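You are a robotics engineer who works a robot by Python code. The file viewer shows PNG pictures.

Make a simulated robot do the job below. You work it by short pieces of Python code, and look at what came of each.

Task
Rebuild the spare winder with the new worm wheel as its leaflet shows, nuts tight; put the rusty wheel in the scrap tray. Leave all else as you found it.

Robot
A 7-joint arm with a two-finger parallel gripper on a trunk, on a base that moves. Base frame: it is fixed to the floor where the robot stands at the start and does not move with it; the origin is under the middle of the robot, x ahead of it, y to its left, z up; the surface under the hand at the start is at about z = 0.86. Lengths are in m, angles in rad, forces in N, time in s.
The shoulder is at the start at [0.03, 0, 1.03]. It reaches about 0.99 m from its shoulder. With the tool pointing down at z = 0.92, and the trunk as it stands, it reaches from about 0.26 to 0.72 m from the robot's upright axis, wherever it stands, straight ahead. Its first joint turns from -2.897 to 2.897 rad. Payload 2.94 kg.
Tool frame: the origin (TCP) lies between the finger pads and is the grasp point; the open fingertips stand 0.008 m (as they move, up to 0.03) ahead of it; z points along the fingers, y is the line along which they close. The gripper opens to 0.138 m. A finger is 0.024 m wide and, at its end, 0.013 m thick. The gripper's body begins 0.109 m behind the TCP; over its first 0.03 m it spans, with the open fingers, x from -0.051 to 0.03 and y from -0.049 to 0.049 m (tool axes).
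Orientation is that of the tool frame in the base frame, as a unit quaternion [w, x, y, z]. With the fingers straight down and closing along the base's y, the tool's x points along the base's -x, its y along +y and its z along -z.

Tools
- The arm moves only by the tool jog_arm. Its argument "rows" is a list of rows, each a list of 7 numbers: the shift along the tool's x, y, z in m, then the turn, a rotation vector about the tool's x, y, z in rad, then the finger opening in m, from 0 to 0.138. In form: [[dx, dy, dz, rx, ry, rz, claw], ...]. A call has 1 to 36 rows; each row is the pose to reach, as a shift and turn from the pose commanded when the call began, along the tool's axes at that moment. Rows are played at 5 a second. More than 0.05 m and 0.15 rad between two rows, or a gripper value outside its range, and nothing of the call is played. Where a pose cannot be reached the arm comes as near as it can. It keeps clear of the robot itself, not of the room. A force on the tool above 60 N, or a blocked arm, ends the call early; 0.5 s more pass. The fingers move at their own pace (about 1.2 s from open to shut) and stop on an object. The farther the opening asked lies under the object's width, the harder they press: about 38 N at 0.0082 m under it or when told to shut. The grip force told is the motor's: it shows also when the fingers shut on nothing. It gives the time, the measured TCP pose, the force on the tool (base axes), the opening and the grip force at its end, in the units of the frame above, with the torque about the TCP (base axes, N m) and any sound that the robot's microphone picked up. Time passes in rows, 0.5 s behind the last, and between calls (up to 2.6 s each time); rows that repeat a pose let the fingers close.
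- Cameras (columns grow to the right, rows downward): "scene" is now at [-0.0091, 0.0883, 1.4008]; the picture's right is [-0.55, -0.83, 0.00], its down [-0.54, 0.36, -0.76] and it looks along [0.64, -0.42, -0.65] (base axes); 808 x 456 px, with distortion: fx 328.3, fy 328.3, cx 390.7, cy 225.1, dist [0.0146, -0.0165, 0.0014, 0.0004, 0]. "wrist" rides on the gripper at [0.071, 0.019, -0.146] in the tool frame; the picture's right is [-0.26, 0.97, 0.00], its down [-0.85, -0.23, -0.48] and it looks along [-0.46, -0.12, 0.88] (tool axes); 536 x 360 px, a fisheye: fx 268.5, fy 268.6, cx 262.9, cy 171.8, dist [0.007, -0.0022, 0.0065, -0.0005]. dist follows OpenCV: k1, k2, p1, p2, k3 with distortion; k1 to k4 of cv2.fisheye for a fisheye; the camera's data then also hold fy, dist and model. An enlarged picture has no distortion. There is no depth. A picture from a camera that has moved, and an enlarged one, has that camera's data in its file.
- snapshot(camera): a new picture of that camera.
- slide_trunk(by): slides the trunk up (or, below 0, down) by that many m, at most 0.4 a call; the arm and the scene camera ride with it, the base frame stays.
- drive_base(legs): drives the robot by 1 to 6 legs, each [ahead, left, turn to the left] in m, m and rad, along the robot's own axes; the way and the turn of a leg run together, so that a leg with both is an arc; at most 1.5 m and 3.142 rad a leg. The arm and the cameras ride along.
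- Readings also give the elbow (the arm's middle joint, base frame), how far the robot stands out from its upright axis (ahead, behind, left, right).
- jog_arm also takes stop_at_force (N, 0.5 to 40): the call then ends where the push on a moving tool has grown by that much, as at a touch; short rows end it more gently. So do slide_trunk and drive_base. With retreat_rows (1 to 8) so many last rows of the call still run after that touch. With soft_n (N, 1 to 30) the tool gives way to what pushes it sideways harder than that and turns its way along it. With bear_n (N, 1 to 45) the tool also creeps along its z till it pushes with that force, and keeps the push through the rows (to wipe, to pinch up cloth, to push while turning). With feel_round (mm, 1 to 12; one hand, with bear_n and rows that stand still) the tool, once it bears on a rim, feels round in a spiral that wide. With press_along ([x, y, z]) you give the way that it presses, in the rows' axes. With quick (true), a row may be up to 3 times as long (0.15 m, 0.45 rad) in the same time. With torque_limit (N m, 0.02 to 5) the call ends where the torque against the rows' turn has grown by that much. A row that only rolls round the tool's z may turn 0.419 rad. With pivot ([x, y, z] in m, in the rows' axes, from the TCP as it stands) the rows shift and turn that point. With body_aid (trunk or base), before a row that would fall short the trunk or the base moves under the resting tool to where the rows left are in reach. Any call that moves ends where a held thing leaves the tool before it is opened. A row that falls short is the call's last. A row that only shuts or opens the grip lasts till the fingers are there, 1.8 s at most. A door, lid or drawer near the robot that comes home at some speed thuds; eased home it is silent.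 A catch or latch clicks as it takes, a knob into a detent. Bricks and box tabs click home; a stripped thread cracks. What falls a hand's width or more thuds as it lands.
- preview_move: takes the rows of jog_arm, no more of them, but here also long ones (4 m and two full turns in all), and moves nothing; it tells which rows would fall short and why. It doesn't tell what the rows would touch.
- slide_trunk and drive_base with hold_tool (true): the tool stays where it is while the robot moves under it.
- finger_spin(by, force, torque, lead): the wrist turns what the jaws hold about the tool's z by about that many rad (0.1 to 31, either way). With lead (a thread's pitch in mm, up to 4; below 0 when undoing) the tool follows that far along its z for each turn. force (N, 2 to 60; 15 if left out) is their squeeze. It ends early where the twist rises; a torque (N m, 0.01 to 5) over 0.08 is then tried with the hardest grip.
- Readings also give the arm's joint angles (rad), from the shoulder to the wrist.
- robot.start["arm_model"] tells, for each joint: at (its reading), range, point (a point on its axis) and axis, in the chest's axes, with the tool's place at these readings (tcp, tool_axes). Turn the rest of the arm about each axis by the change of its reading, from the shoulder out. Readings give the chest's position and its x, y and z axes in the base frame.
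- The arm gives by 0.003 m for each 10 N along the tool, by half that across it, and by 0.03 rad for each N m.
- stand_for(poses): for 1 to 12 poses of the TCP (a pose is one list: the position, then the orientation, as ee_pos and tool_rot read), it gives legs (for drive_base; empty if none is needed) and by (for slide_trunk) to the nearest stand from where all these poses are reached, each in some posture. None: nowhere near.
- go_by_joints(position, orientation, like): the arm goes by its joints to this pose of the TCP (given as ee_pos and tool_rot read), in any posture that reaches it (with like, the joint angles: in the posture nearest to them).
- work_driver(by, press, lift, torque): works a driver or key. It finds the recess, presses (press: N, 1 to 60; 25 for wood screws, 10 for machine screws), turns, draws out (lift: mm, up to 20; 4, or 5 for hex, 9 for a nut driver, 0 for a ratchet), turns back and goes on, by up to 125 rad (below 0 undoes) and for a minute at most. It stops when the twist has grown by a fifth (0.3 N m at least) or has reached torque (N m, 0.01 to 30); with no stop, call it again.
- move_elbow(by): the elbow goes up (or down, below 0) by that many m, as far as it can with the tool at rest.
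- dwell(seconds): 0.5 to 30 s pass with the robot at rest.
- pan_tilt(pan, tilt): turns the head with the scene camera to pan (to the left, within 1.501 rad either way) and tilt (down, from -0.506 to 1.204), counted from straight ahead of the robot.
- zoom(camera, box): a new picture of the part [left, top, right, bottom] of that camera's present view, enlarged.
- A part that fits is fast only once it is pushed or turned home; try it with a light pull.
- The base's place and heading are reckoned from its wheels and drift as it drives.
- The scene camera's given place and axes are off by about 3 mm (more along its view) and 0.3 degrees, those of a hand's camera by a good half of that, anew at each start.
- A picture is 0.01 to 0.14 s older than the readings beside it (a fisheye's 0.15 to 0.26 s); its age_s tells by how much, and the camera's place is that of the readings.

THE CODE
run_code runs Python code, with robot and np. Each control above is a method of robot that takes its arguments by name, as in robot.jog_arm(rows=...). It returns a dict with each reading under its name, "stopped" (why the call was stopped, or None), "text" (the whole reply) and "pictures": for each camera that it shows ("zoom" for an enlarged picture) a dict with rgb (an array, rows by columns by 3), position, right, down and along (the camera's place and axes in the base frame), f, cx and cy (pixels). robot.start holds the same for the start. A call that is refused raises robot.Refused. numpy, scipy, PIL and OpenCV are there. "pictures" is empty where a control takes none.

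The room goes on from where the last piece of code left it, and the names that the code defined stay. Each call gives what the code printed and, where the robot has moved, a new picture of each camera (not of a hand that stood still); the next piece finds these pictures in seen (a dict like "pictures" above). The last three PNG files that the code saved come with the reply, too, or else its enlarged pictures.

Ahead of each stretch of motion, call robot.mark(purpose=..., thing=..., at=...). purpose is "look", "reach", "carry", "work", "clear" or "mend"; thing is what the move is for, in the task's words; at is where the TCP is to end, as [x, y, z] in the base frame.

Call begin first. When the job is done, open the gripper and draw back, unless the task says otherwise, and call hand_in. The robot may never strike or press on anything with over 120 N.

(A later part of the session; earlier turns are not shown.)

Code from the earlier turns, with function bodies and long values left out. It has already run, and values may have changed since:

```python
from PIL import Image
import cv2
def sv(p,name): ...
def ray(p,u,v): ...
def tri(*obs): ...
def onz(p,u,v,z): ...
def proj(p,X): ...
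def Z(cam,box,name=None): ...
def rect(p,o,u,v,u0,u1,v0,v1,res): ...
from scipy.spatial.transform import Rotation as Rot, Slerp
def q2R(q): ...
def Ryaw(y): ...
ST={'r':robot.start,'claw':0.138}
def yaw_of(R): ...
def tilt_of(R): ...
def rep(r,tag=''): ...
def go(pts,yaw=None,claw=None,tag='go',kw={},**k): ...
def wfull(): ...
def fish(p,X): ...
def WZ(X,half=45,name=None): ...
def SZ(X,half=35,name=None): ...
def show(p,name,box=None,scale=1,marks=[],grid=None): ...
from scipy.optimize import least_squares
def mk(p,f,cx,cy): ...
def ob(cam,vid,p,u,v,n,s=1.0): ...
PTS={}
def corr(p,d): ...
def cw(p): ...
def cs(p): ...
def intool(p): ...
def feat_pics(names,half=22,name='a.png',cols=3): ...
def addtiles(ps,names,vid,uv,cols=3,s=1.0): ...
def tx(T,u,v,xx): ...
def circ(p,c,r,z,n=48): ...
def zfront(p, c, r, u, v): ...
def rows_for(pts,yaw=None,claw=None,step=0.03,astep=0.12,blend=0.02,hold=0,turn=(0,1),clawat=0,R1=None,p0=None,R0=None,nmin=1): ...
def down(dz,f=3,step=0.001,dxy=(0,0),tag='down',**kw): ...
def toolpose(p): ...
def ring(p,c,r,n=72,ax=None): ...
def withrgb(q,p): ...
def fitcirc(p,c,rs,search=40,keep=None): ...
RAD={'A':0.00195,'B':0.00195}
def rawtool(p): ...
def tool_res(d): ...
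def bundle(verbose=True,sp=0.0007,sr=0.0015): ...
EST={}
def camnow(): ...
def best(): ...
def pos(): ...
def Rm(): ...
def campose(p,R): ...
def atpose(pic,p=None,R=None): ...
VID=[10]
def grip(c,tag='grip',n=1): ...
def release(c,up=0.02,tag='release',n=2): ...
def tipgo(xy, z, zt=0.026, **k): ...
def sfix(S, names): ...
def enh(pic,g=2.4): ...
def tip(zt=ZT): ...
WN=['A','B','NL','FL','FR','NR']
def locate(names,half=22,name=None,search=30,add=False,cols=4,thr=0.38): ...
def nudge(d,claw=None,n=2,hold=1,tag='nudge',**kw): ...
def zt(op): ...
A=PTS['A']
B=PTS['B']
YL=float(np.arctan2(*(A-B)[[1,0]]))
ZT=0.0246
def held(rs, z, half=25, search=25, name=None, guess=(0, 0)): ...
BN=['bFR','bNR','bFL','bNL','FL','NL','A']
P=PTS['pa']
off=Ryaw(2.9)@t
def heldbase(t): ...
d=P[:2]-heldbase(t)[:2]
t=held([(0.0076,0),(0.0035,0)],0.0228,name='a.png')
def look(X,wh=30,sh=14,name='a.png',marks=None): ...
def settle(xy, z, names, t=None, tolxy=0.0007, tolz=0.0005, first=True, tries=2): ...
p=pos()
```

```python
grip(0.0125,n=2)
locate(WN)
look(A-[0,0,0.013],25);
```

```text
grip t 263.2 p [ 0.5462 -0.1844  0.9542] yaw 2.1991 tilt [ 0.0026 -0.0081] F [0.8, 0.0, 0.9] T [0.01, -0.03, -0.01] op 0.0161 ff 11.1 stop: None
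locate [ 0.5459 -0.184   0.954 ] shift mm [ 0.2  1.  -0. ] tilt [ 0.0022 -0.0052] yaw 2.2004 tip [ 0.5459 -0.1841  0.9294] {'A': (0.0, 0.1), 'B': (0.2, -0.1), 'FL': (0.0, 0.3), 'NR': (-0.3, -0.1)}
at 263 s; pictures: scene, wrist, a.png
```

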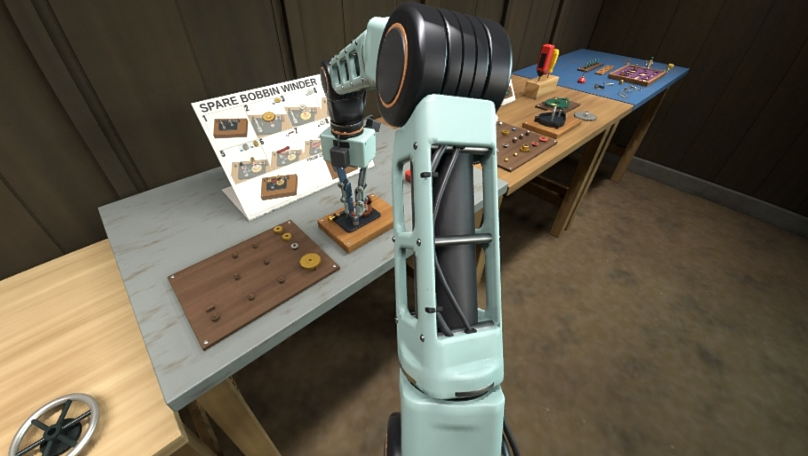

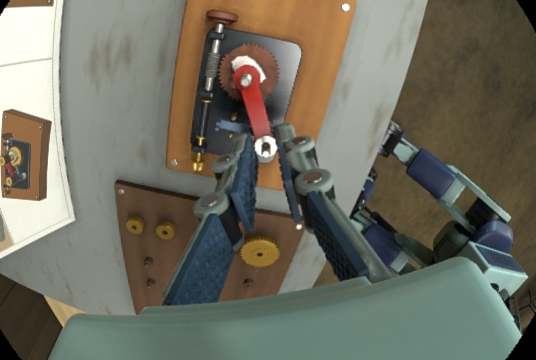

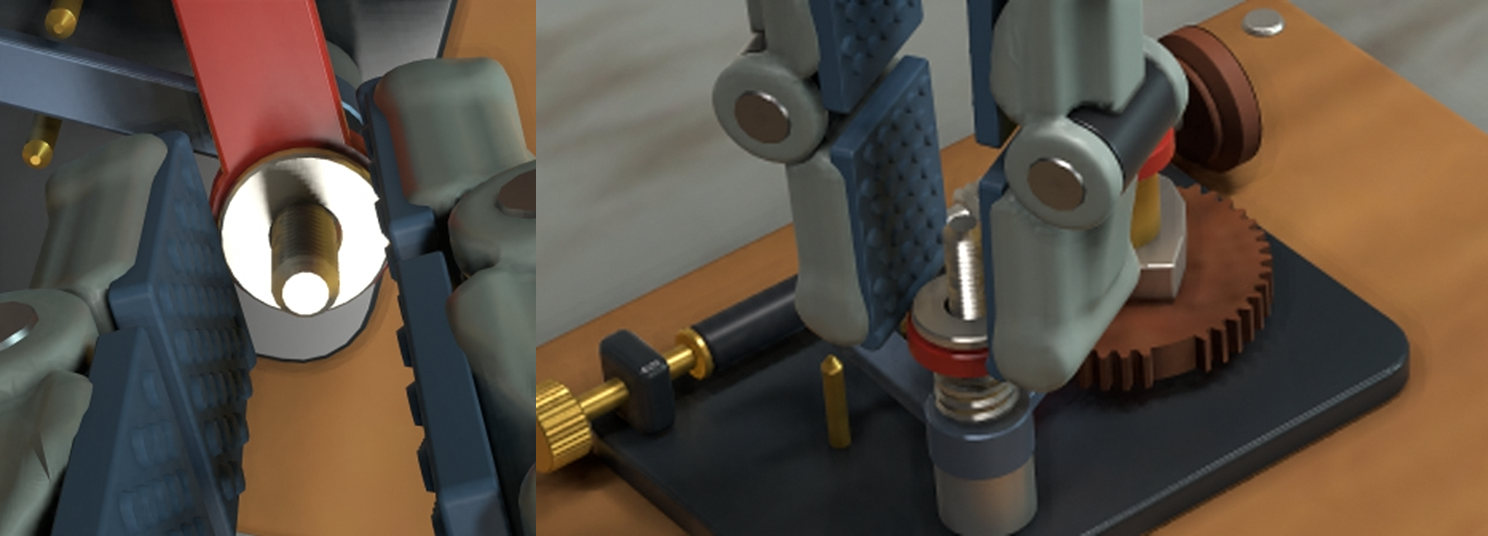

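```python
zw=pos()[2]-0.9311
t=held([(0.0076,0),(0.0035,0)],zw)
p=pos();P=PTS['pc'];off=Ryaw(YL)@t
robot.mark(purpose='carry',thing='washer from the lever stud',at=[P[0],P[1],0.9055])
go([p+[0,0,0.045],[P[0]-off[0],P[1]-off[1],0.995],[P[0]-off[0],P[1]-off[1],0.9145]],yaw=YL,turn=(0.2,0.8),hold=2,step=0.025)
locate(BN,name='loc.png')
t=held([(0.0076,0),(0.0035,0)],zw)
print('peg',P)
def pegm(P): return lambda q:[ring(q,P+[0,0,dz],r,24) for r,dz in [(0.0015,0),(0.0055,-0.005),(0.0055,-0.013)]]
look(P,25,marks=pegm(P));
```

```text
held [-0.4774 -0.1265 22.9066] score 0.50 base [ 0.5457 -0.1837  0.9311]
go t 267.3 p [0.5581 0.0328 0.9147] yaw 2.1991 tilt [-0.0035  0.0063] F [0.5, 1.1, -0.2] T [0.0, -0.02, -0.01] op 0.0161 ff 11.0 stop: None
locate [0.557  0.0322 0.9139] shift mm [-0.2 -0.5 -1. ] tilt [-0.0031  0.0053] yaw 2.1999 tip [0.5569 0.0323 0.8893] {'bNR': (-0.1, -0.1), 'bFL': (0.2, -0.1)}
held [-0.5194 -0.0949 22.9126] score 0.67 base [0.5567 0.0328 0.891 ]
peg [0.5576 0.0343 0.8858]
at 267 s; pictures: scene, wrist, loc.png, a.png
```

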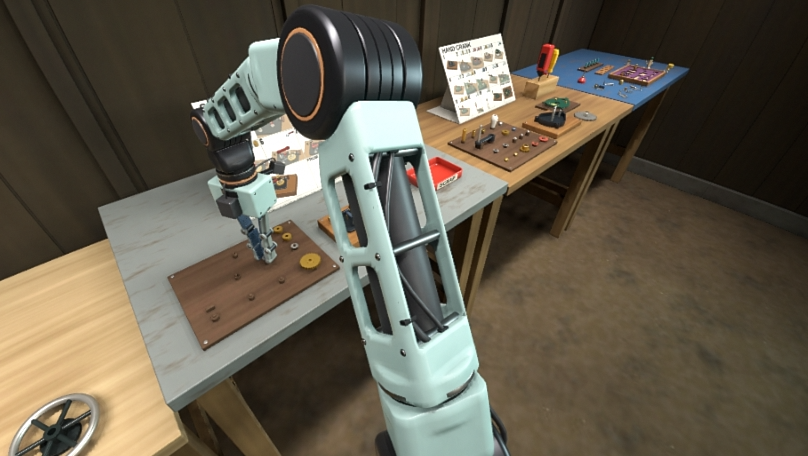

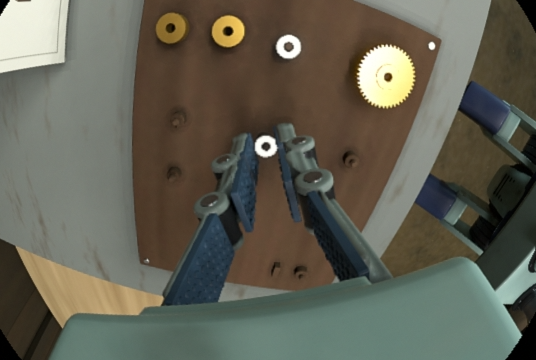

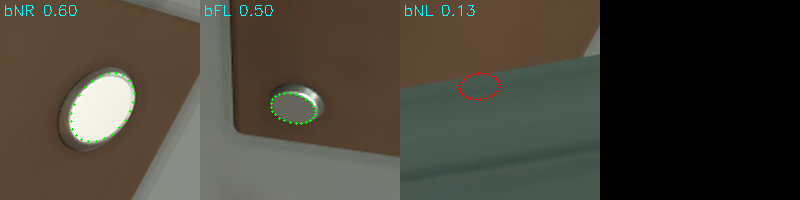

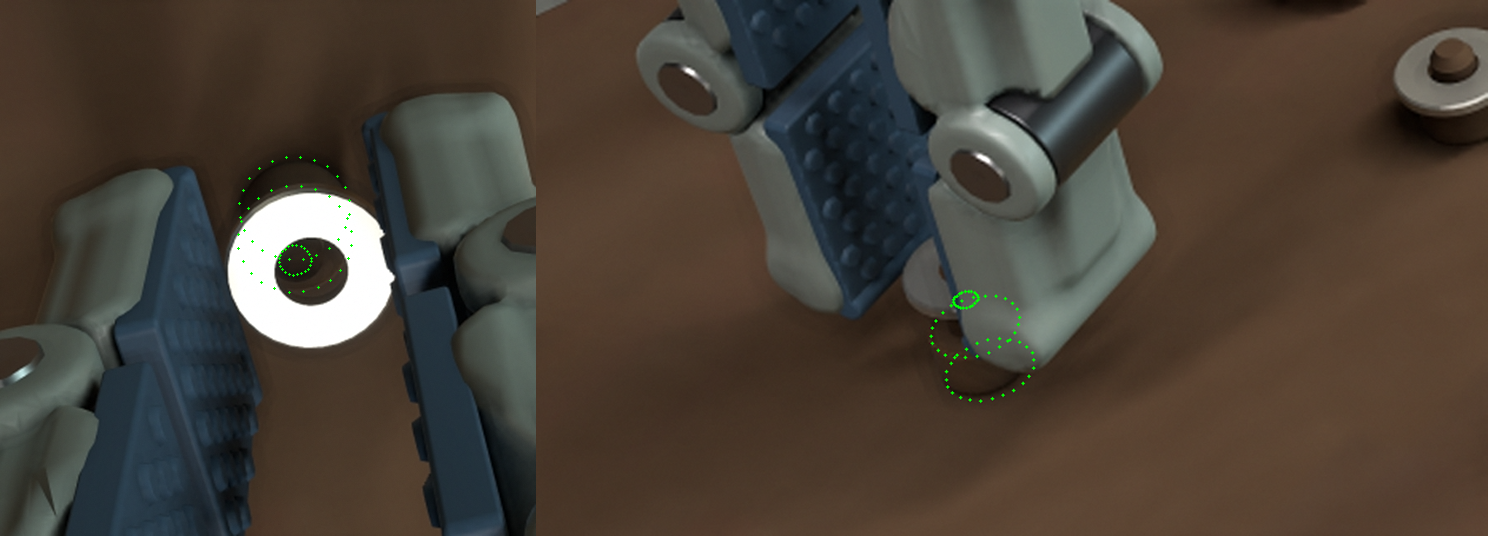

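```python
def down(dz,f=3,step=0.001,dxy=(0,0),tag='down',**kw):
    R0=Rm();n=int(np.ceil(dz/step));rows=[]
    if np.linalg.norm(dxy)>0.001: rows.append([float(x) for x in R0.T@np.array([dxy[0]*0.7,dxy[1]*0.7,-0.0002])]+[0,0,0,ST['claw']])
    for k in range(1,n+1):
        rows.append([float(x) for x in R0.T@np.array([dxy[0],dxy[1],-dz*k/n])]+[0,0,0,ST['claw']])
    r=robot.jog_arm(rows=rows,stop_at_force=f,**kw);return rep(r,tag)
d=P[:2]-heldbase(t)[:2]
down(pos()[2]-0.9053,f=4,step=0.0012,dxy=d)
locate(BN)
t=held([(0.0076,0),(0.0035,0)],zw)
look(P,25);
```

```text
down t 269.4 p [0.5577 0.0348 0.9065] yaw 2.1991 tilt [-0.0035  0.0063] F [-1.3, -0.1, 0.6] T [0.0, 0.02, -0.02] op 0.0161 ff 11.0 stop: None
locate [0.5581 0.0343 0.907 ] shift mm [ 0.2 -0.2  0.5] tilt [-0.0013  0.0063] yaw 2.1995 tip [0.5581 0.0344 0.8824] {'bNR': (-0.0, -0.1), 'bFL': (-0.0, 0.2)}
held [-0.5074 -0.0822 22.9125] score 0.69 base [0.5578 0.0349 0.8841]
at 269 s; pictures: scene, wrist, a.png
```

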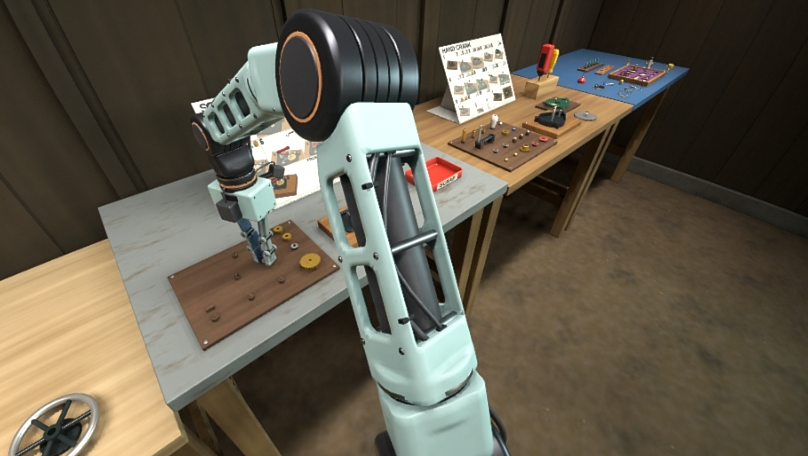

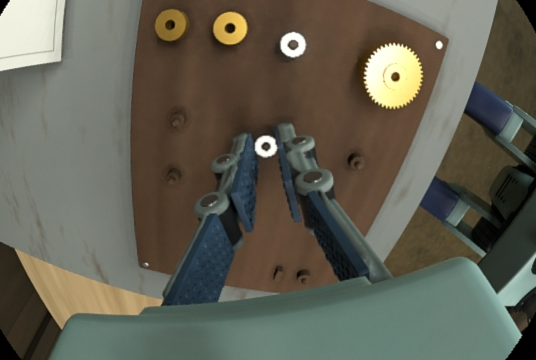

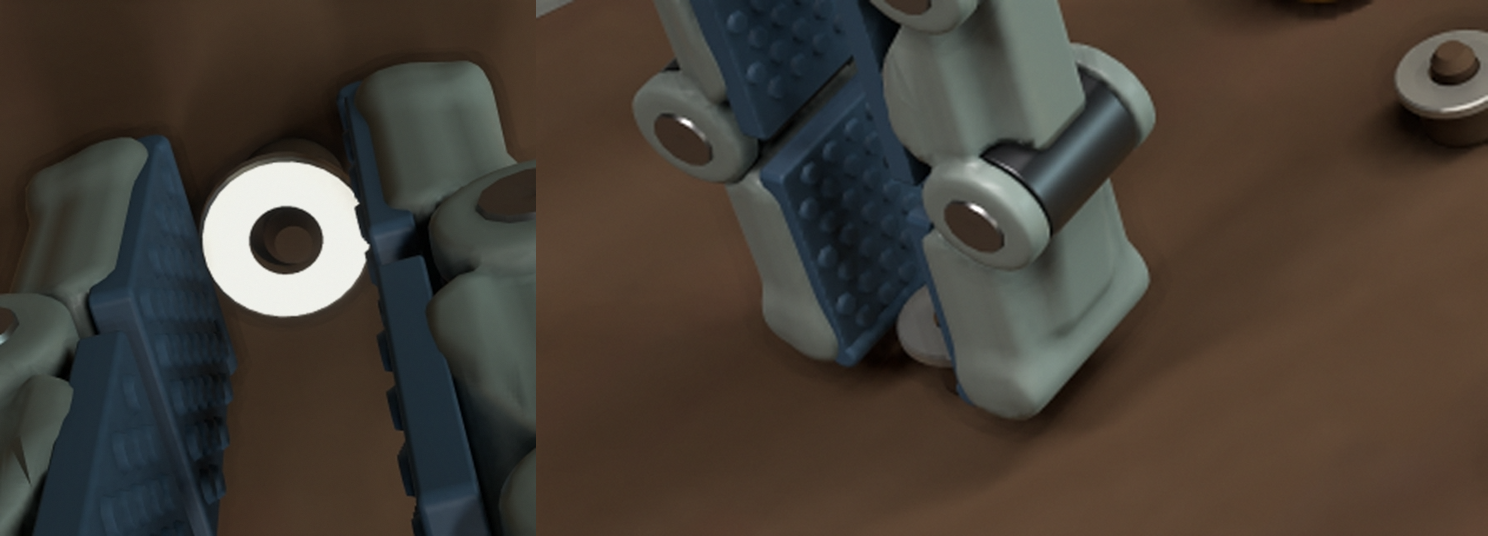

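```python
def release(c,up=0.02,tag='release',n=2,pre=0.0):
    R0=Rm();v=lambda z:[float(x) for x in R0.T@np.array([0,0,z])]+[0,0,0]
    rows=([v(-pre)+[ST['claw']]] if pre else [])+[v(-pre)+[c]]
    for k in range(1,n+1): rows.append(v(up*(k/n)**1.3)+[c])
    r=robot.jog_arm(rows=rows);ST['claw']=c;return rep(r,tag)
robot.mark(purpose='clear',thing='washer from the lever stud',at=list(pos()+[0,0,0.025]))
release(0.023,0.025,pre=0.0013)
M=(A+B)/2
robot.mark(purpose='reach',thing='red link',at=[M[0],M[1],0.948])
p=pos()
go([[p[0],p[1],0.995],[M[0],M[1],0.995],[M[0],M[1],0.96]],yaw=YL,turn=(0.05,0.8),hold=2)
locate(WN)
settle(M,0.948,WN,tolxy=0.001,tolz=0.001)
look(M-[0,0,0.016],50,18);
```

```text
release t 270.9 p [0.5598 0.0358 0.9309] yaw 2.2009 tilt [-0.0018  0.0054] F [0.0, 0.5, -0.2] T [0.01, -0.03, -0.02] op 0.0235 ff 0.0 stop: None
go t 274.4 p [ 0.5575 -0.2027  0.9631] yaw 2.1901 tilt [ 0.0009 -0.0027] F [0.0, 0.3, -0.4] T [-0.01, -0.01, -0.01] op 0.0233 ff 0.1 stop: None
locate [ 0.557  -0.2035  0.9622] shift mm [ 0.1 -0.4 -0.4] tilt [ 0.0013 -0.0023] yaw 2.1918 tip [ 0.5571 -0.2036  0.9376] {'A': (-0.0, -0.1), 'B': (0.2, 0.1), 'NL': (-0.1, 0.1), 'FL': (0.5, 0.2), 'FR': (0.1, -0.4), 'NR': (-0.6, -0.0)}
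settle t 275.6 p [ 0.5615 -0.2027  0.9473] yaw 2.1901 tilt [ 0.0009 -0.0027] F [-0.1, -0.1, 0.1] T [0.0, -0.03, 0.02] op 0.024 ff 0.0 stop: None
locate [ 0.5607 -0.2036  0.9473] shift mm [-0.5 -0.7  0.5] tilt [ 0.002  -0.0029] yaw 2.1918 tip [ 0.5607 -0.2036  0.9227] {'A': (-0.0, 0.0), 'B': (0.3, 0.2), 'FL': (0.2, 0.3), 'FR': (0.1, -0.5), 'NR': (-0.3, 0.0)}
left mm [-0.8074  0.2435  0.663 ]
at 276 s; pictures: scene, wrist, a.png
```

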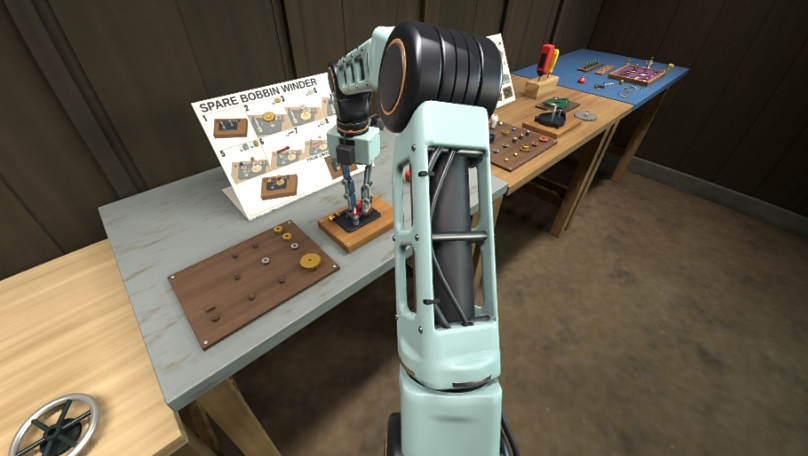

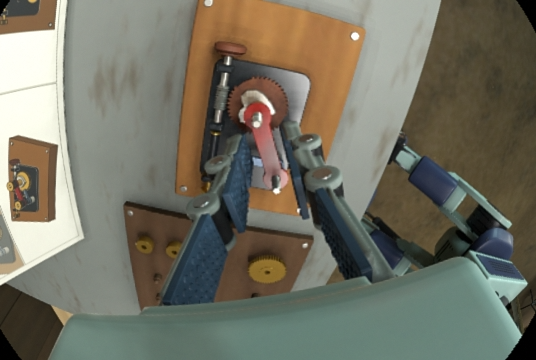

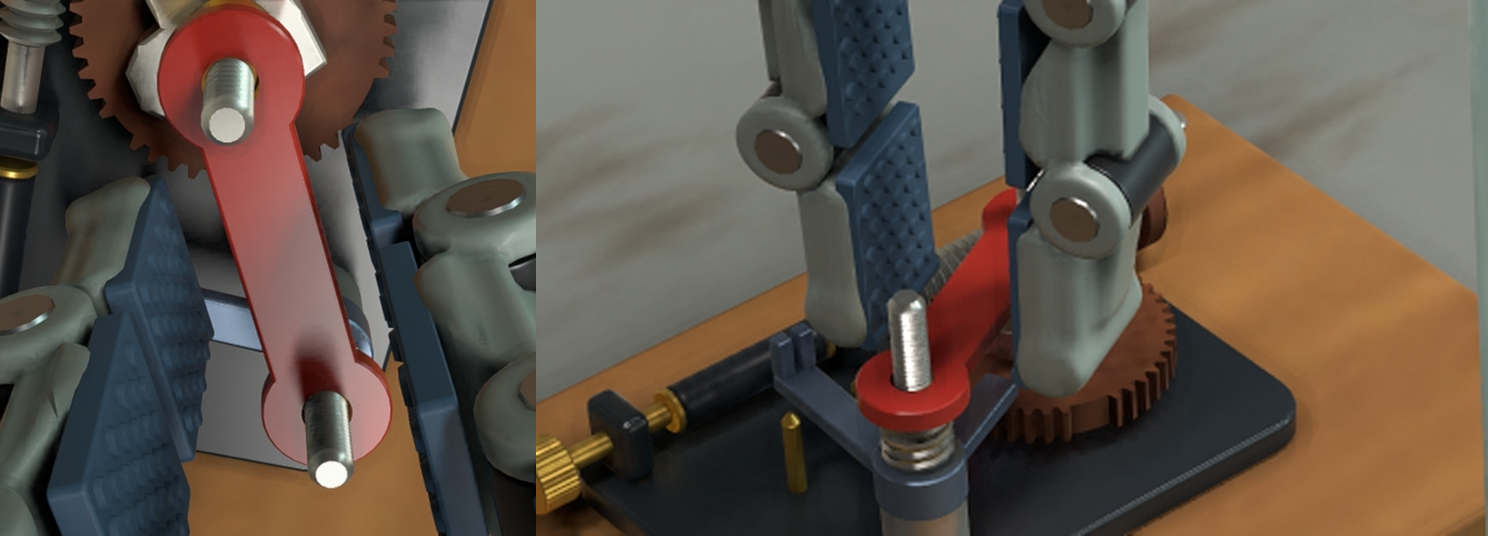

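```python
grip(0.004,n=2)
p,R=locate(WN)
LK=dict(p=p.copy(),R=R.copy(),tA=R.T@(np.r_[A[:2],0.9295]-p),tB=R.T@(np.r_[B[:2],0.9295]-p));print(LK)
PB,PD=PTS['pb'],PTS['pd'];MP=(PB+PD)/2;YP=float(np.arctan2(*(PD-PB)[[1,0]]));print(MP,YP,np.linalg.norm((PD-PB)[:2]),np.linalg.norm((A-B)[:2]))
tm=(LK['tA']+LK['tB'])/2;dy=yaw_of(R)-YL;off=Ryaw(YP+dy)@tm
zh=0.8858+0.004+0.004+tm[2]
robot.mark(purpose='carry',thing='red link',at=[MP[0],MP[1],zh-0.009])
nudge([0,0,0.024],n=6,hold=0,stop_at_force=8)
look(M-[0,0,0.005],50,18);
```

```text
grip t 276.6 p [ 0.5614 -0.203   0.9474] yaw 2.1901 tilt [ 0.0009 -0.0027] F [-0.1, -0.8, -0.3] T [-0.01, 0.0, -0.01] op 0.0118 ff 32.7 stop: None
locate [ 0.5606 -0.2037  0.9473] shift mm [-0.4 -0.5  0.4] tilt [ 0.002  -0.0031] yaw 2.1921 tip [ 0.5607 -0.2038  0.9227] {'A': (0.1, 0.1), 'B': (0.3, 0.2), 'FL': (0.2, 0.1), 'FR': (-0.1, -0.4), 'NR': (-0.2, 0.0)}
{'p': array([ 0.5606, -0.2037,  0.9473]), 'R': array([[ 0.5821, -0.8131,  0.002 ],
       [-0.8131, -0.5821, -0.0031],
       [ 0.0037,  0.0001, -1.    ]]), 'tA': array([-0.0244,  0.0005,  0.0177]), 'tB': array([0.0229, 0.0003, 0.0179])}
[0.619  0.0636 0.8856] 1.7117127133857308 0.0476250267333354 0.0473469672097736
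nudge t 278.3 p [ 0.5612 -0.2039  0.9707] yaw 2.1901 tilt [ 0.0009 -0.0027] F [-0.9, -0.2, 0.4] T [-0.01, 0.0, -0.01] op 0.0118 ff 32.2 stop: None
at 278 s; pictures: scene, wrist, a.png
```

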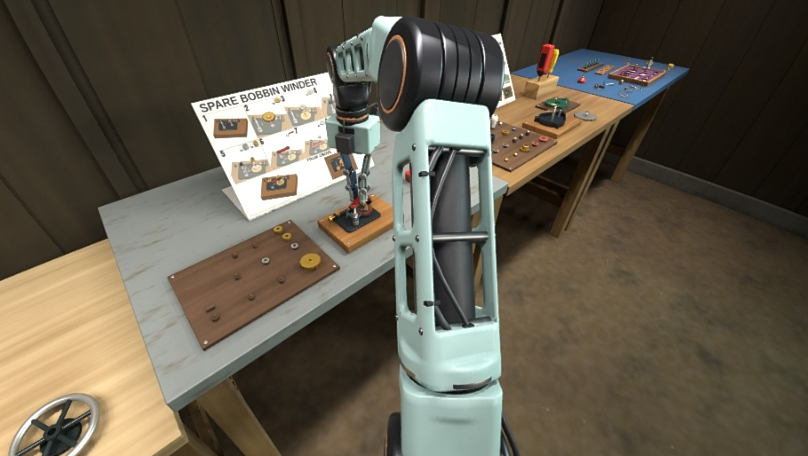

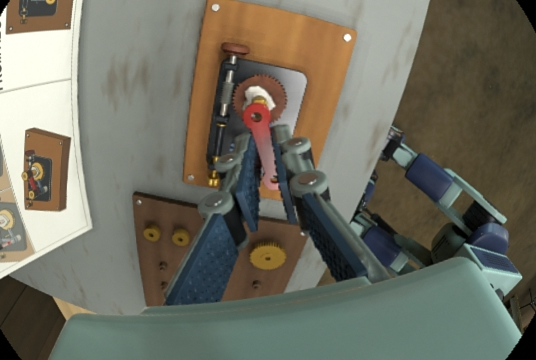

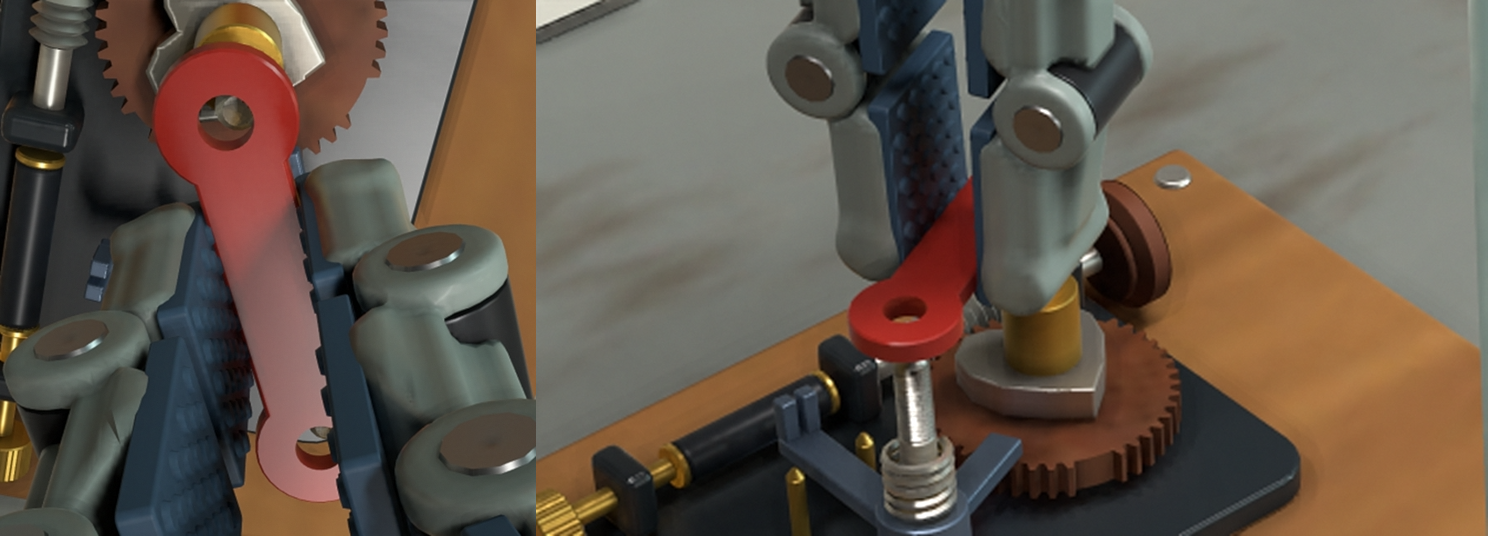

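```python
tB=held([(0.0035,0),(0.0086,0)],0.0179,guess=LK['tB'][:2],search=12)
tA=held([(0.0035,0),(0.0086,0)],0.0177,guess=LK['tA'][:2],search=12)
tm=(tA+tB)/2;off=Ryaw(YP)@tm
p=pos()
go([p+[0,0,0.022],[MP[0]-off[0],MP[1]-off[1],0.99],[MP[0]-off[0],MP[1]-off[1],zh]],yaw=YP,turn=(0.1,0.8),hold=2,step=0.025)
locate(BN,name='loc.png')
tB=held([(0.0035,0),(0.0086,0)],0.0179,guess=LK['tB'][:2],search=12)
tA=held([(0.0035,0),(0.0086,0)],0.0177,guess=LK['tA'][:2],search=12)
print(PB,PD)
look(MP,50,18,marks=lambda q:pegm(PB)(q)+pegm(PD)(q));
```

```text
held [22.6738 -0.1215 17.8987] score 0.42 base [ 0.5746 -0.2222  0.9526]
held [-24.4883   0.105   17.6994] score 0.40 base [ 0.547  -0.184   0.9527]
go t 282.9 p [0.6187 0.0637 0.9119] yaw 1.7209 tilt [-0.0043  0.0011] F [-0.2, 0.3, -0.4] T [0.0, 0.02, -0.01] op 0.0118 ff 31.8 stop: None
locate [0.618  0.064  0.9106] shift mm [-0.4  0.3 -0.5] tilt [-0.0056  0.001 ] yaw 1.7208 tip [0.6179 0.064  0.886 ] {'bFL': (0.3, -0.2), 'bNL': (-0.2, 0.2)}
held [22.6403 -0.0961 17.8985] score 0.44 base [0.6214 0.0417 0.8927]
held [-24.5438   0.0619  17.6978] score 0.35 base [0.6142 0.0883 0.8929]
[0.6223 0.04   0.8859] [0.6156 0.0872 0.8853]
at 283 s; pictures: scene, wrist, loc.png, a.png
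```

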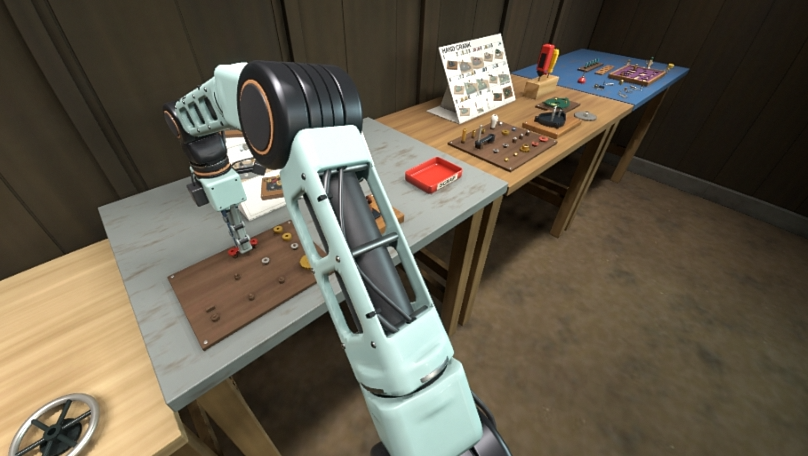

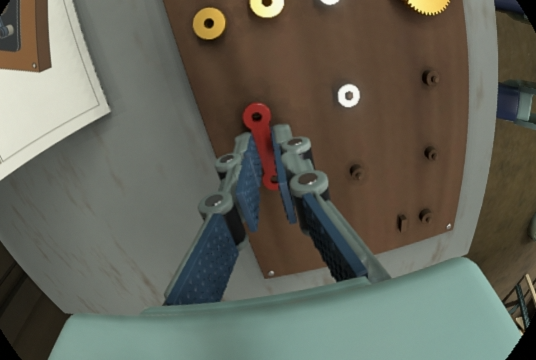

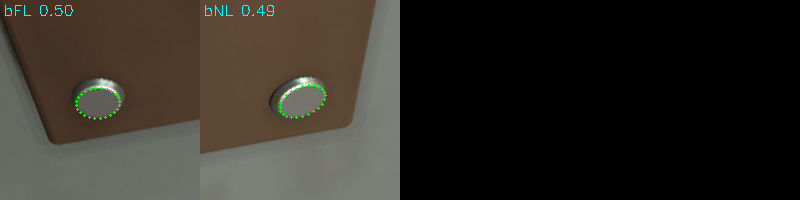

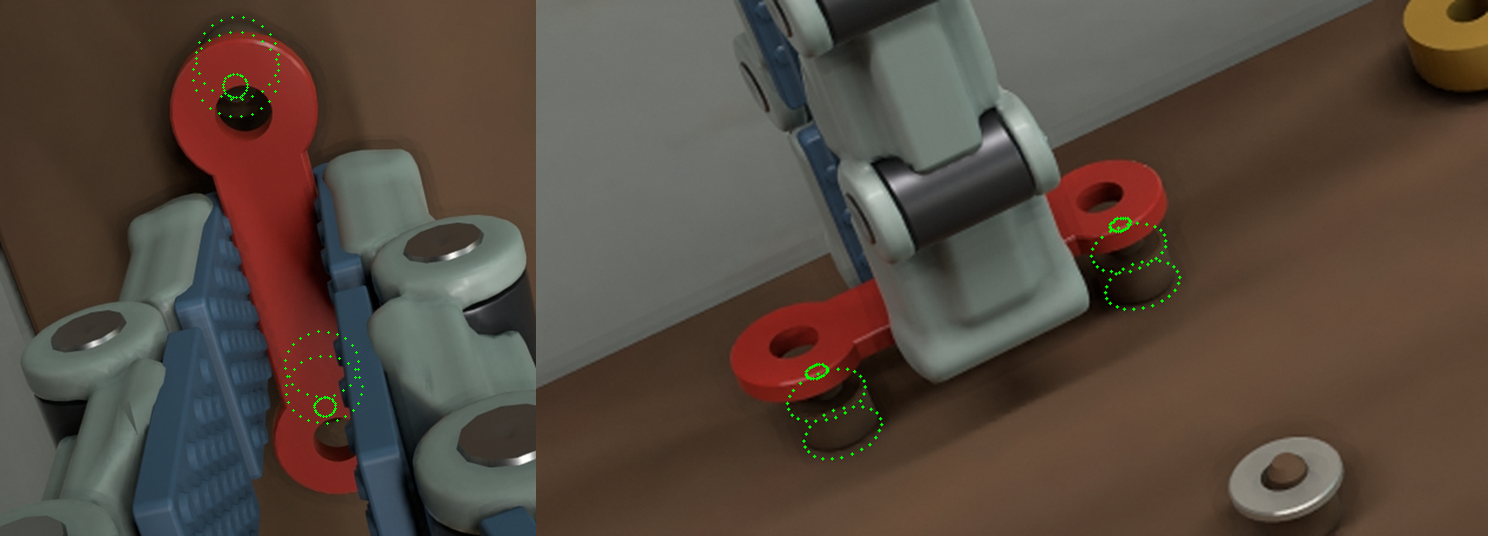

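```python
p,R=best();ims=[]
for n in ('pe','pf','pg','ph'):
    w=atpose(WZ(PTS[n],15));X=PTS[n]
    m,sc,E=fitcirc(w,X,[(0.0016,0),(0.0027,-0.0013)],25)
    m2,sc2,E2=fitcirc(w,X,[(0.0016,0),(0.0027,-0.0013),(0.0027,-0.005)],25)
    print(n,m-proj(w,X),sc,m2-proj(w,X),sc2)
    c=proj(w,X);ims.append(show(enh(w),None,[c[0]-100,c[1]-120,c[0]+100,c[1]+80],2.5,[E[::3]]))
ims=[cv2.resize(i,(500,500)) for i in ims]
Image.fromarray(np.vstack([np.hstack(ims[:2]),np.hstack(ims[2:])])).save('a.png')
```

```text
pe [1.9 2.5] 0.295541284081935 [1.4  0.95] 0.29149009671637965
pf [0.15 5.85] 0.3293916043563805 [0.3 5.4] 0.3177748658053531
pg [5.45 1.7 ] 0.30464480683539735 [5.45 1.7 ] 0.3023442523705925
ph [3.3  3.85] 0.270772716920543 [3.45 4.  ] 0.2959571565997991
at 283 s; pictures: a.png
```

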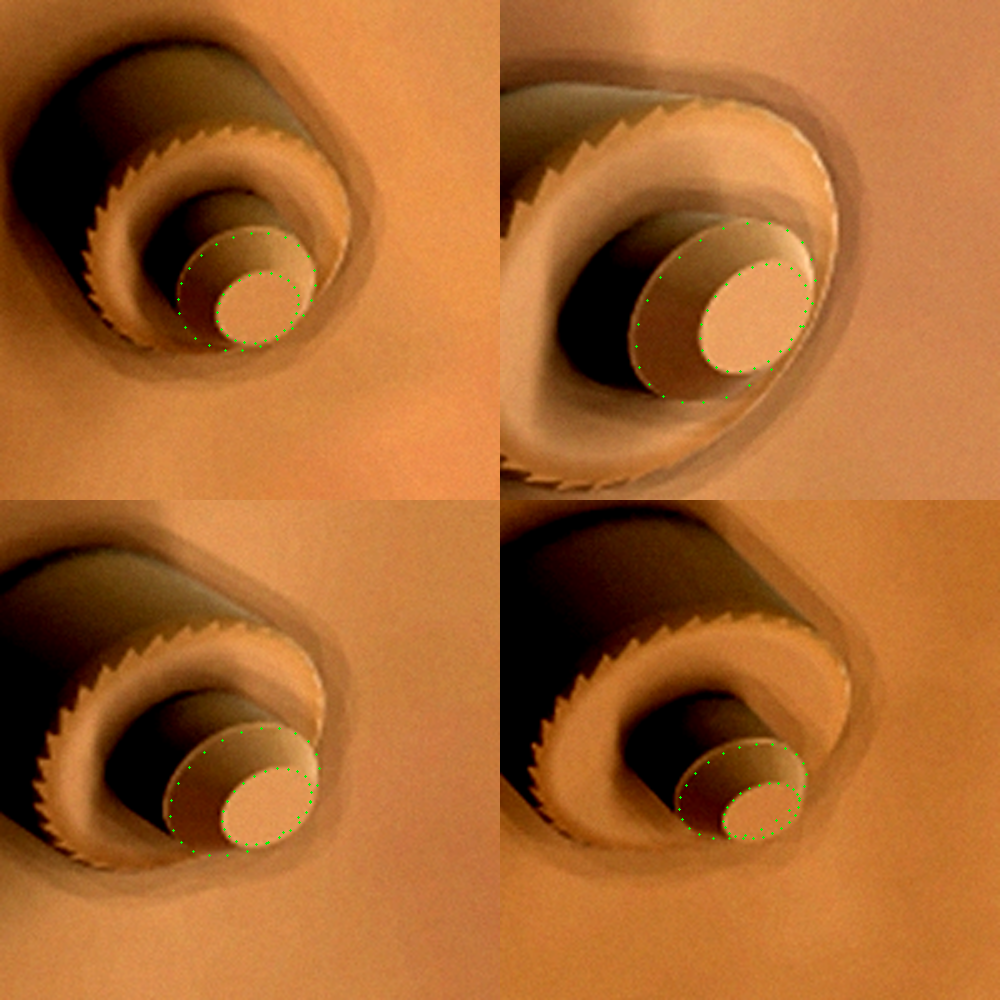

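```python
TPL={n:[(RAD[n],0)] for n in RAD}
for n in 'abcdefgh': TPL['p'+n]=[(0.00165,0),(0.0028,-0.0016)]
THR={n:0.38 for n in RAD}
for n in 'abcdefgh': THR['p'+n]=0.25
def locate(names,name=None,search=30,add=False,cols=4):
    EST['t']=None;p0,R0=best();obs=[];ims=[];full=wfull()
    for n in names:
        X=PTS[n];u,v=fish(full,X)
        if not(8<u<528 and 8<v<352): continue
        pic=WZ(X,18 if n[0]=='p' else 22);q=atpose(pic,p0,R0)
        m0=proj(q,X)
        if not(20<m0[0]<516 and 20<m0[1]<516): continue
        sr=int(np.clip(pic['f']*0.002/np.linalg.norm(X-q['position']),20,45))
        m,sc,E=fitcirc(q,X,TPL[n],sr)
        ok=sc>THR[n]
        if n[0]=='p':
            c=pic['rgb'][int(m[1])-4:int(m[1])+5,int(m[0])-4:int(m[0])+5].reshape(-1,3).mean(0)
            ok=ok and c[0]>1.15*c[2] and c[0]<200
        im=(enh(pic)['rgb'] if n[0]=='p' else pic['rgb']).copy()
        for e in E[::3]: cv2.circle(im,(int(round(e[0])),int(round(e[1]))),1,(0,255,0) if ok else (255,0,0),-1)
        x0=int(np.clip(m0[0]-100,0,336));y0=int(np.clip(m0[1]-100,0,336));im=im[y0:y0+200,x0:x0+200].copy()
        cv2.putText(im,'%s %.2f'%(n,sc),(3,15),0,0.5,(0,255,255),1);ims.append(im)
        if ok: obs.append((n,pic,m))
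    def pose(x): return p0+x[:3],Rot.from_rotvec(x[3:]).as_matrix()@R0
    def res(x):
        p,R=pose(x);out=[x[:3]/0.0006,x[3:]/0.0015]
        for n,pic,m in obs:
            q=atpose(pic,p,R);dist=np.linalg.norm(PTS[n]-q['position'])
            out.append((proj(q,PTS[n])-m)/(pic['f']*(0.00012 if n[0] not in 'pb' else 0.00018)/dist))
        return np.concatenate(out)
    while True:
        s=least_squares(res,np.zeros(6),x_scale=0.001,loss='soft_l1',f_scale=2.0)
        rr=res(s.x)[6:].reshape(-1,2)
        if len(obs) and np.abs(rr).max()>3.5:
            i=int(np.abs(rr).max(1).argmax());print('drop',obs[i][0]);obs.pop(i)
        else: break
    p,R=pose(s.x);EST.update(t=ST['r']['time_s'],p=p,R=R,loc=True)
    print('locate',p,'shift mm',np.round(s.x[:3]*1000,1),'tilt',tilt_of(R),'yaw %.4f'%yaw_of(R),'tip',p+R@[0,0,ZT],{o[0]:tuple(float(v) for v in np.round(e,1)) for o,e in zip(obs,rr)})
    if add:
        VID[0]+=1
        for (n,pic,m),e in zip(obs,rr): ob('w',VID[0],pic,m[0],m[1],n,1.0)
    while len(ims)%cols: ims.append(np.zeros((200,200,3),'u1'))
    if ims and name: Image.fromarray(np.vstack([np.hstack(ims[i:i+cols]) for i in range(0,len(ims),cols)])).save(name)
    return p,R
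BN=['bFR','bNR','bFL','bNL','FL','NL','A','pe','pf','pg','ph']
locate(BN,name='loc.png',add=True)
def down(dz,f=3,step=0.001,dxy=(0,0),dyaw=0,tag='down',**kw):
    R0=Rm();n=int(np.ceil(dz/step));rows=[]
    if np.linalg.norm(dxy)>0.001: rows.append([float(x) for x in R0.T@np.array([dxy[0]*0.7,dxy[1]*0.7,-0.0002])]+[0,0,-0.7*dyaw,ST['claw']])
    for k in range(1,n+1):
        rows.append([float(x) for x in R0.T@np.array([dxy[0],dxy[1],-dz*k/n])]+[0,0,-dyaw,ST['claw']])
    r=robot.jog_arm(rows=rows,stop_at_force=f,**kw);return rep(r,tag)
hA,hB=heldbase(tA),heldbase(tB);dyaw=YP-float(np.arctan2(*(hA-hB)[[1,0]]));d=MP[:2]-(hA+hB)[:2]/2;print(d,dyaw)
down((hA[2]+hB[2])/2-0.004-0.8806+0.0005,f=5,step=0.0012,dxy=d,dyaw=dyaw)
locate(BN)
print(heldbase(tA),heldbase(tB))
look(MP,50,18);
```

```text
locate [0.6183 0.0637 0.9106] shift mm [-0.1  0.1 -0.5] tilt [-0.0055  0.0014] yaw 1.7211 tip [0.6181 0.0638 0.886 ] {'bFL': (1.6, 0.3), 'bNL': (0.6, 1.5), 'pe': (0.1, -0.1), 'pf': (1.2, -1.0), 'pg': (-2.4, 0.8), 'ph': (-1.7, -1.7)}
[ 0.0009 -0.0011] -0.01274189545059734
down t 285.0 p [0.6202 0.0629 0.9028] yaw 1.7053 tilt [-0.003   0.0026] F [1.1, 0.9, 0.2] T [0.02, 0.0, 0.02] op 0.0118 ff 32.0 stop: None
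locate [0.6189 0.0624 0.9039] shift mm [-0.9 -0.2  0.5] tilt [-0.005   0.0049] yaw 1.7093 tip [0.6188 0.0625 0.8793] {'bFL': (0.3, 0.7), 'bNL': (1.4, 1.1), 'pe': (0.4, -0.4), 'pg': (-0.6, 0.0), 'ph': (-1.2, -1.9)}
[0.6154 0.0867 0.8864] [0.6221 0.04   0.8859]
at 285 s; pictures: scene, wrist, loc.png, a.png
```

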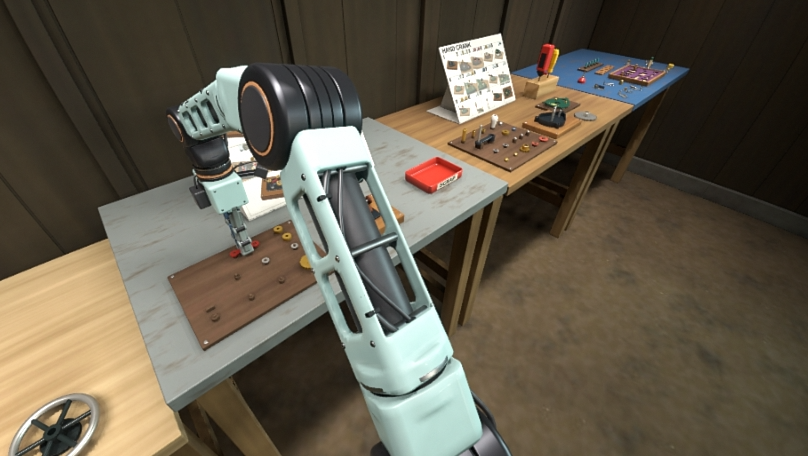

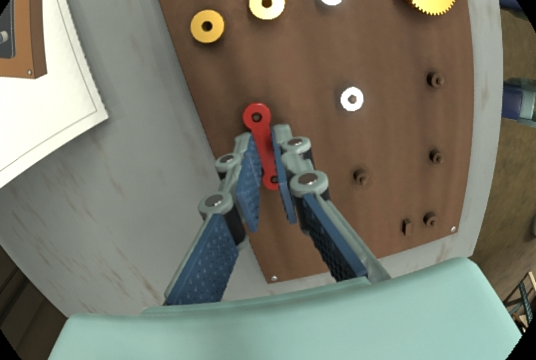

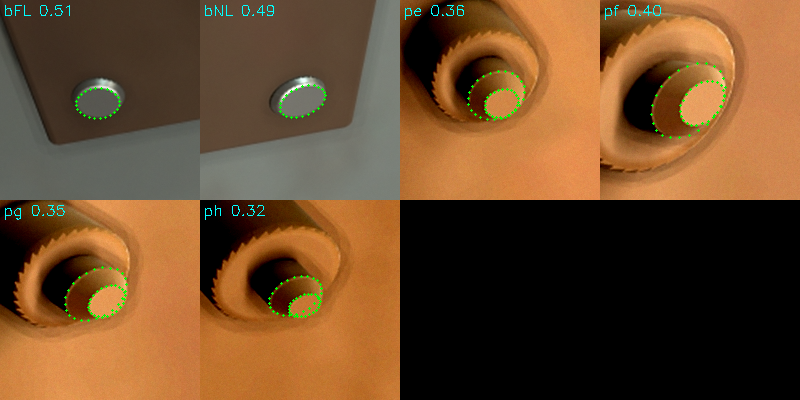

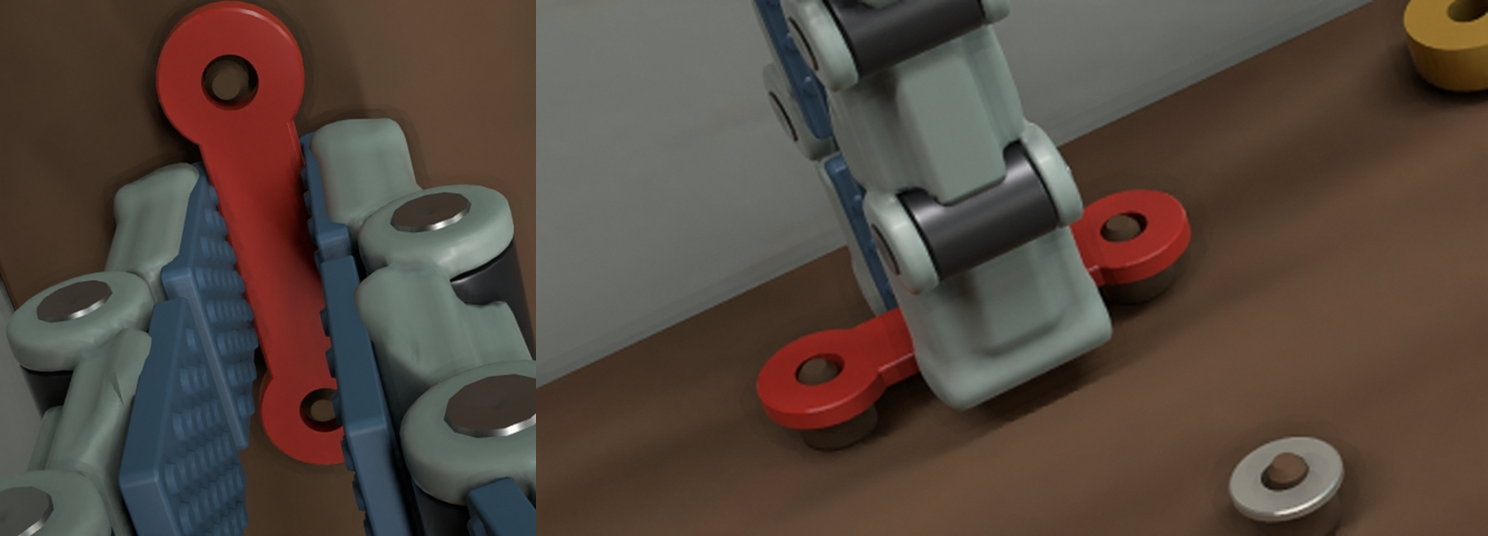

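```python
LKP=dict(p=pos(),R=Rm())
robot.mark(purpose='clear',thing='red link',at=list(pos()+[0,0,0.025]))
release(0.022,0.025,pre=0.0013)
robot.mark(purpose='reach',thing='brass sleeve',at=[B[0],B[1],0.942])
p=pos()
go([[p[0],p[1],1.0],[B[0],B[1],1.0],[B[0],B[1],0.958]],yaw=YL,turn=(0.05,0.8),hold=2)
locate(WN)
w,s=look(B-[0,0,0.02],35,18,marks=lambda q:[ring(q,[B[0],B[1],z],r,24) for r,z in [(0.0055,0.9255),(0.0055,0.9115)]]+[ring(q,[A[0],A[1],z],r,24) for r,z in [(0.0057,0.9255),(0.0057,0.9143)]])
```

```text
release t 286.4 p [0.6193 0.0629 0.9308] yaw 1.7037 tilt [-0.0002  0.0028] F [-0.1, 0.2, -0.2] T [0.04, 0.04, 0.03] op 0.0217 ff 0.2 stop: None
go t 290.4 p [ 0.5732 -0.2234  0.9561] yaw 2.1946 tilt [ 0.0017 -0.0054] F [-0.2, 0.6, 1.3] T [-0.01, 0.01, 0.01] op 0.0217 ff 0.1 stop: None
locate [ 0.5733 -0.2234  0.9571] shift mm [-0.7  0.2  0.7] tilt [ 0.0018 -0.0036] yaw 2.1942 tip [ 0.5734 -0.2235  0.9325] {'A': (0.1, 0.0), 'B': (0.5, 0.5), 'NL': (0.1, 0.1), 'FR': (-0.1, -0.5), 'NR': (-0.4, 0.1)}
at 290 s; pictures: scene, wrist, a.png
```

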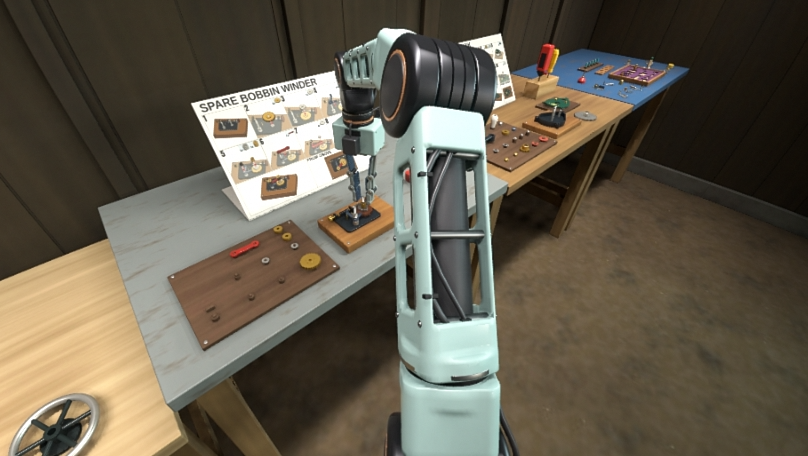

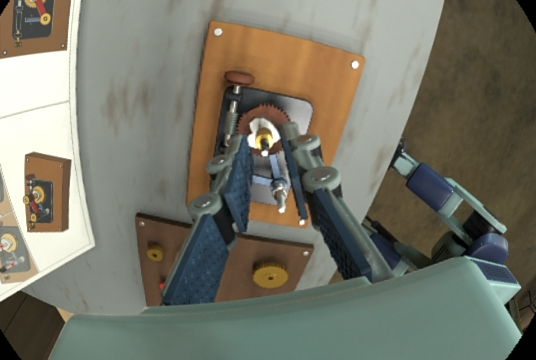

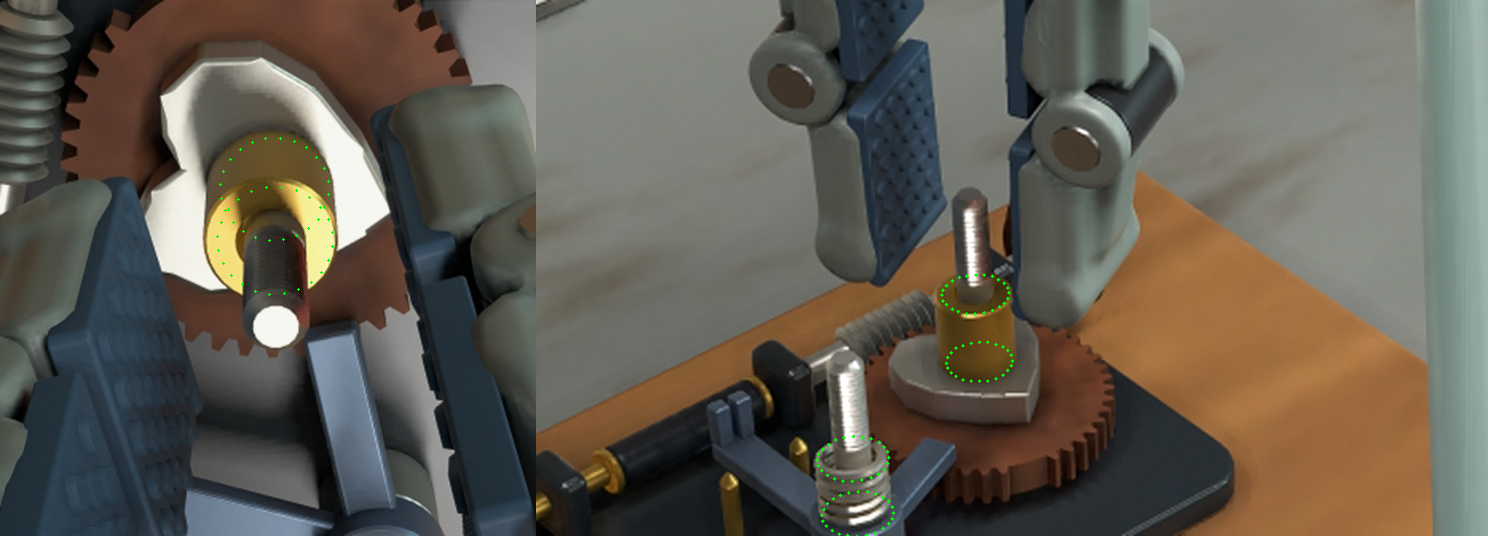

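```python
settle(B,0.941,WN,tolxy=0.0012,tolz=0.0015)
grip(0.006,n=2)
p,R=locate(WN)
SL=dict(ztop=p[2]-0.9255,zbot=p[2]-0.9115,p=p.copy())
P=PTS['pg']
robot.mark(purpose='carry',thing='brass sleeve',at=[P[0],P[1],0.8803+SL['zbot']])
nudge([0,0,0.04],n=8,hold=0,stop_at_force=8)
t=held([(0.006,0),(0.0035,0)],SL['ztop'])
look(B,35,18);
```

```text
settle t 291.9 p [ 0.5743 -0.221   0.9411] yaw 2.1946 tilt [ 0.0017 -0.0054] F [-0.4, 0.0, 0.2] T [0.02, -0.01, -0.01] op 0.0217 ff 0.0 stop: None
locate [ 0.5737 -0.222   0.9409] shift mm [ 0.  -0.2 -0.5] tilt [ 0.0024 -0.004 ] yaw 2.1939 tip [ 0.5737 -0.2221  0.9163] {'A': (0.1, -0.2), 'B': (0.3, 0.2), 'NL': (0.2, 0.1), 'FR': (0.1, -0.3), 'NR': (-0.6, 0.1)}
left mm [ 0.0458 -0.4793  0.0962]
grip t 292.6 p [ 0.5745 -0.2211  0.9411] yaw 2.1946 tilt [ 0.0044 -0.0045] F [0.0, 0.0, -0.5] T [0.0, 0.01, 0.01] op 0.0124 ff 23.7 stop: None
locate [ 0.5734 -0.2218  0.941 ] shift mm [-0.4  0.1 -0.4] tilt [ 0.0034 -0.004 ] yaw 2.1935 tip [ 0.5735 -0.2219  0.9164] {'A': (0.0, -0.0), 'B': (0.4, 0.2), 'FL': (0.0, -0.0), 'FR': (0.1, -0.1), 'NR': (-0.4, 0.0)}
nudge t 294.7 p [ 0.5734 -0.2215  0.9808] yaw 2.1946 tilt [ 0.0044 -0.0045] F [-0.1, 0.2, -0.5] T [0.01, -0.01, 0.02] op 0.0124 ff 23.0 stop: None
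held [ 0.7031 -0.0872 15.4961] score 0.58 base [ 0.5738 -0.2235  0.9648]
at 295 s; pictures: scene, wrist, a.png
```

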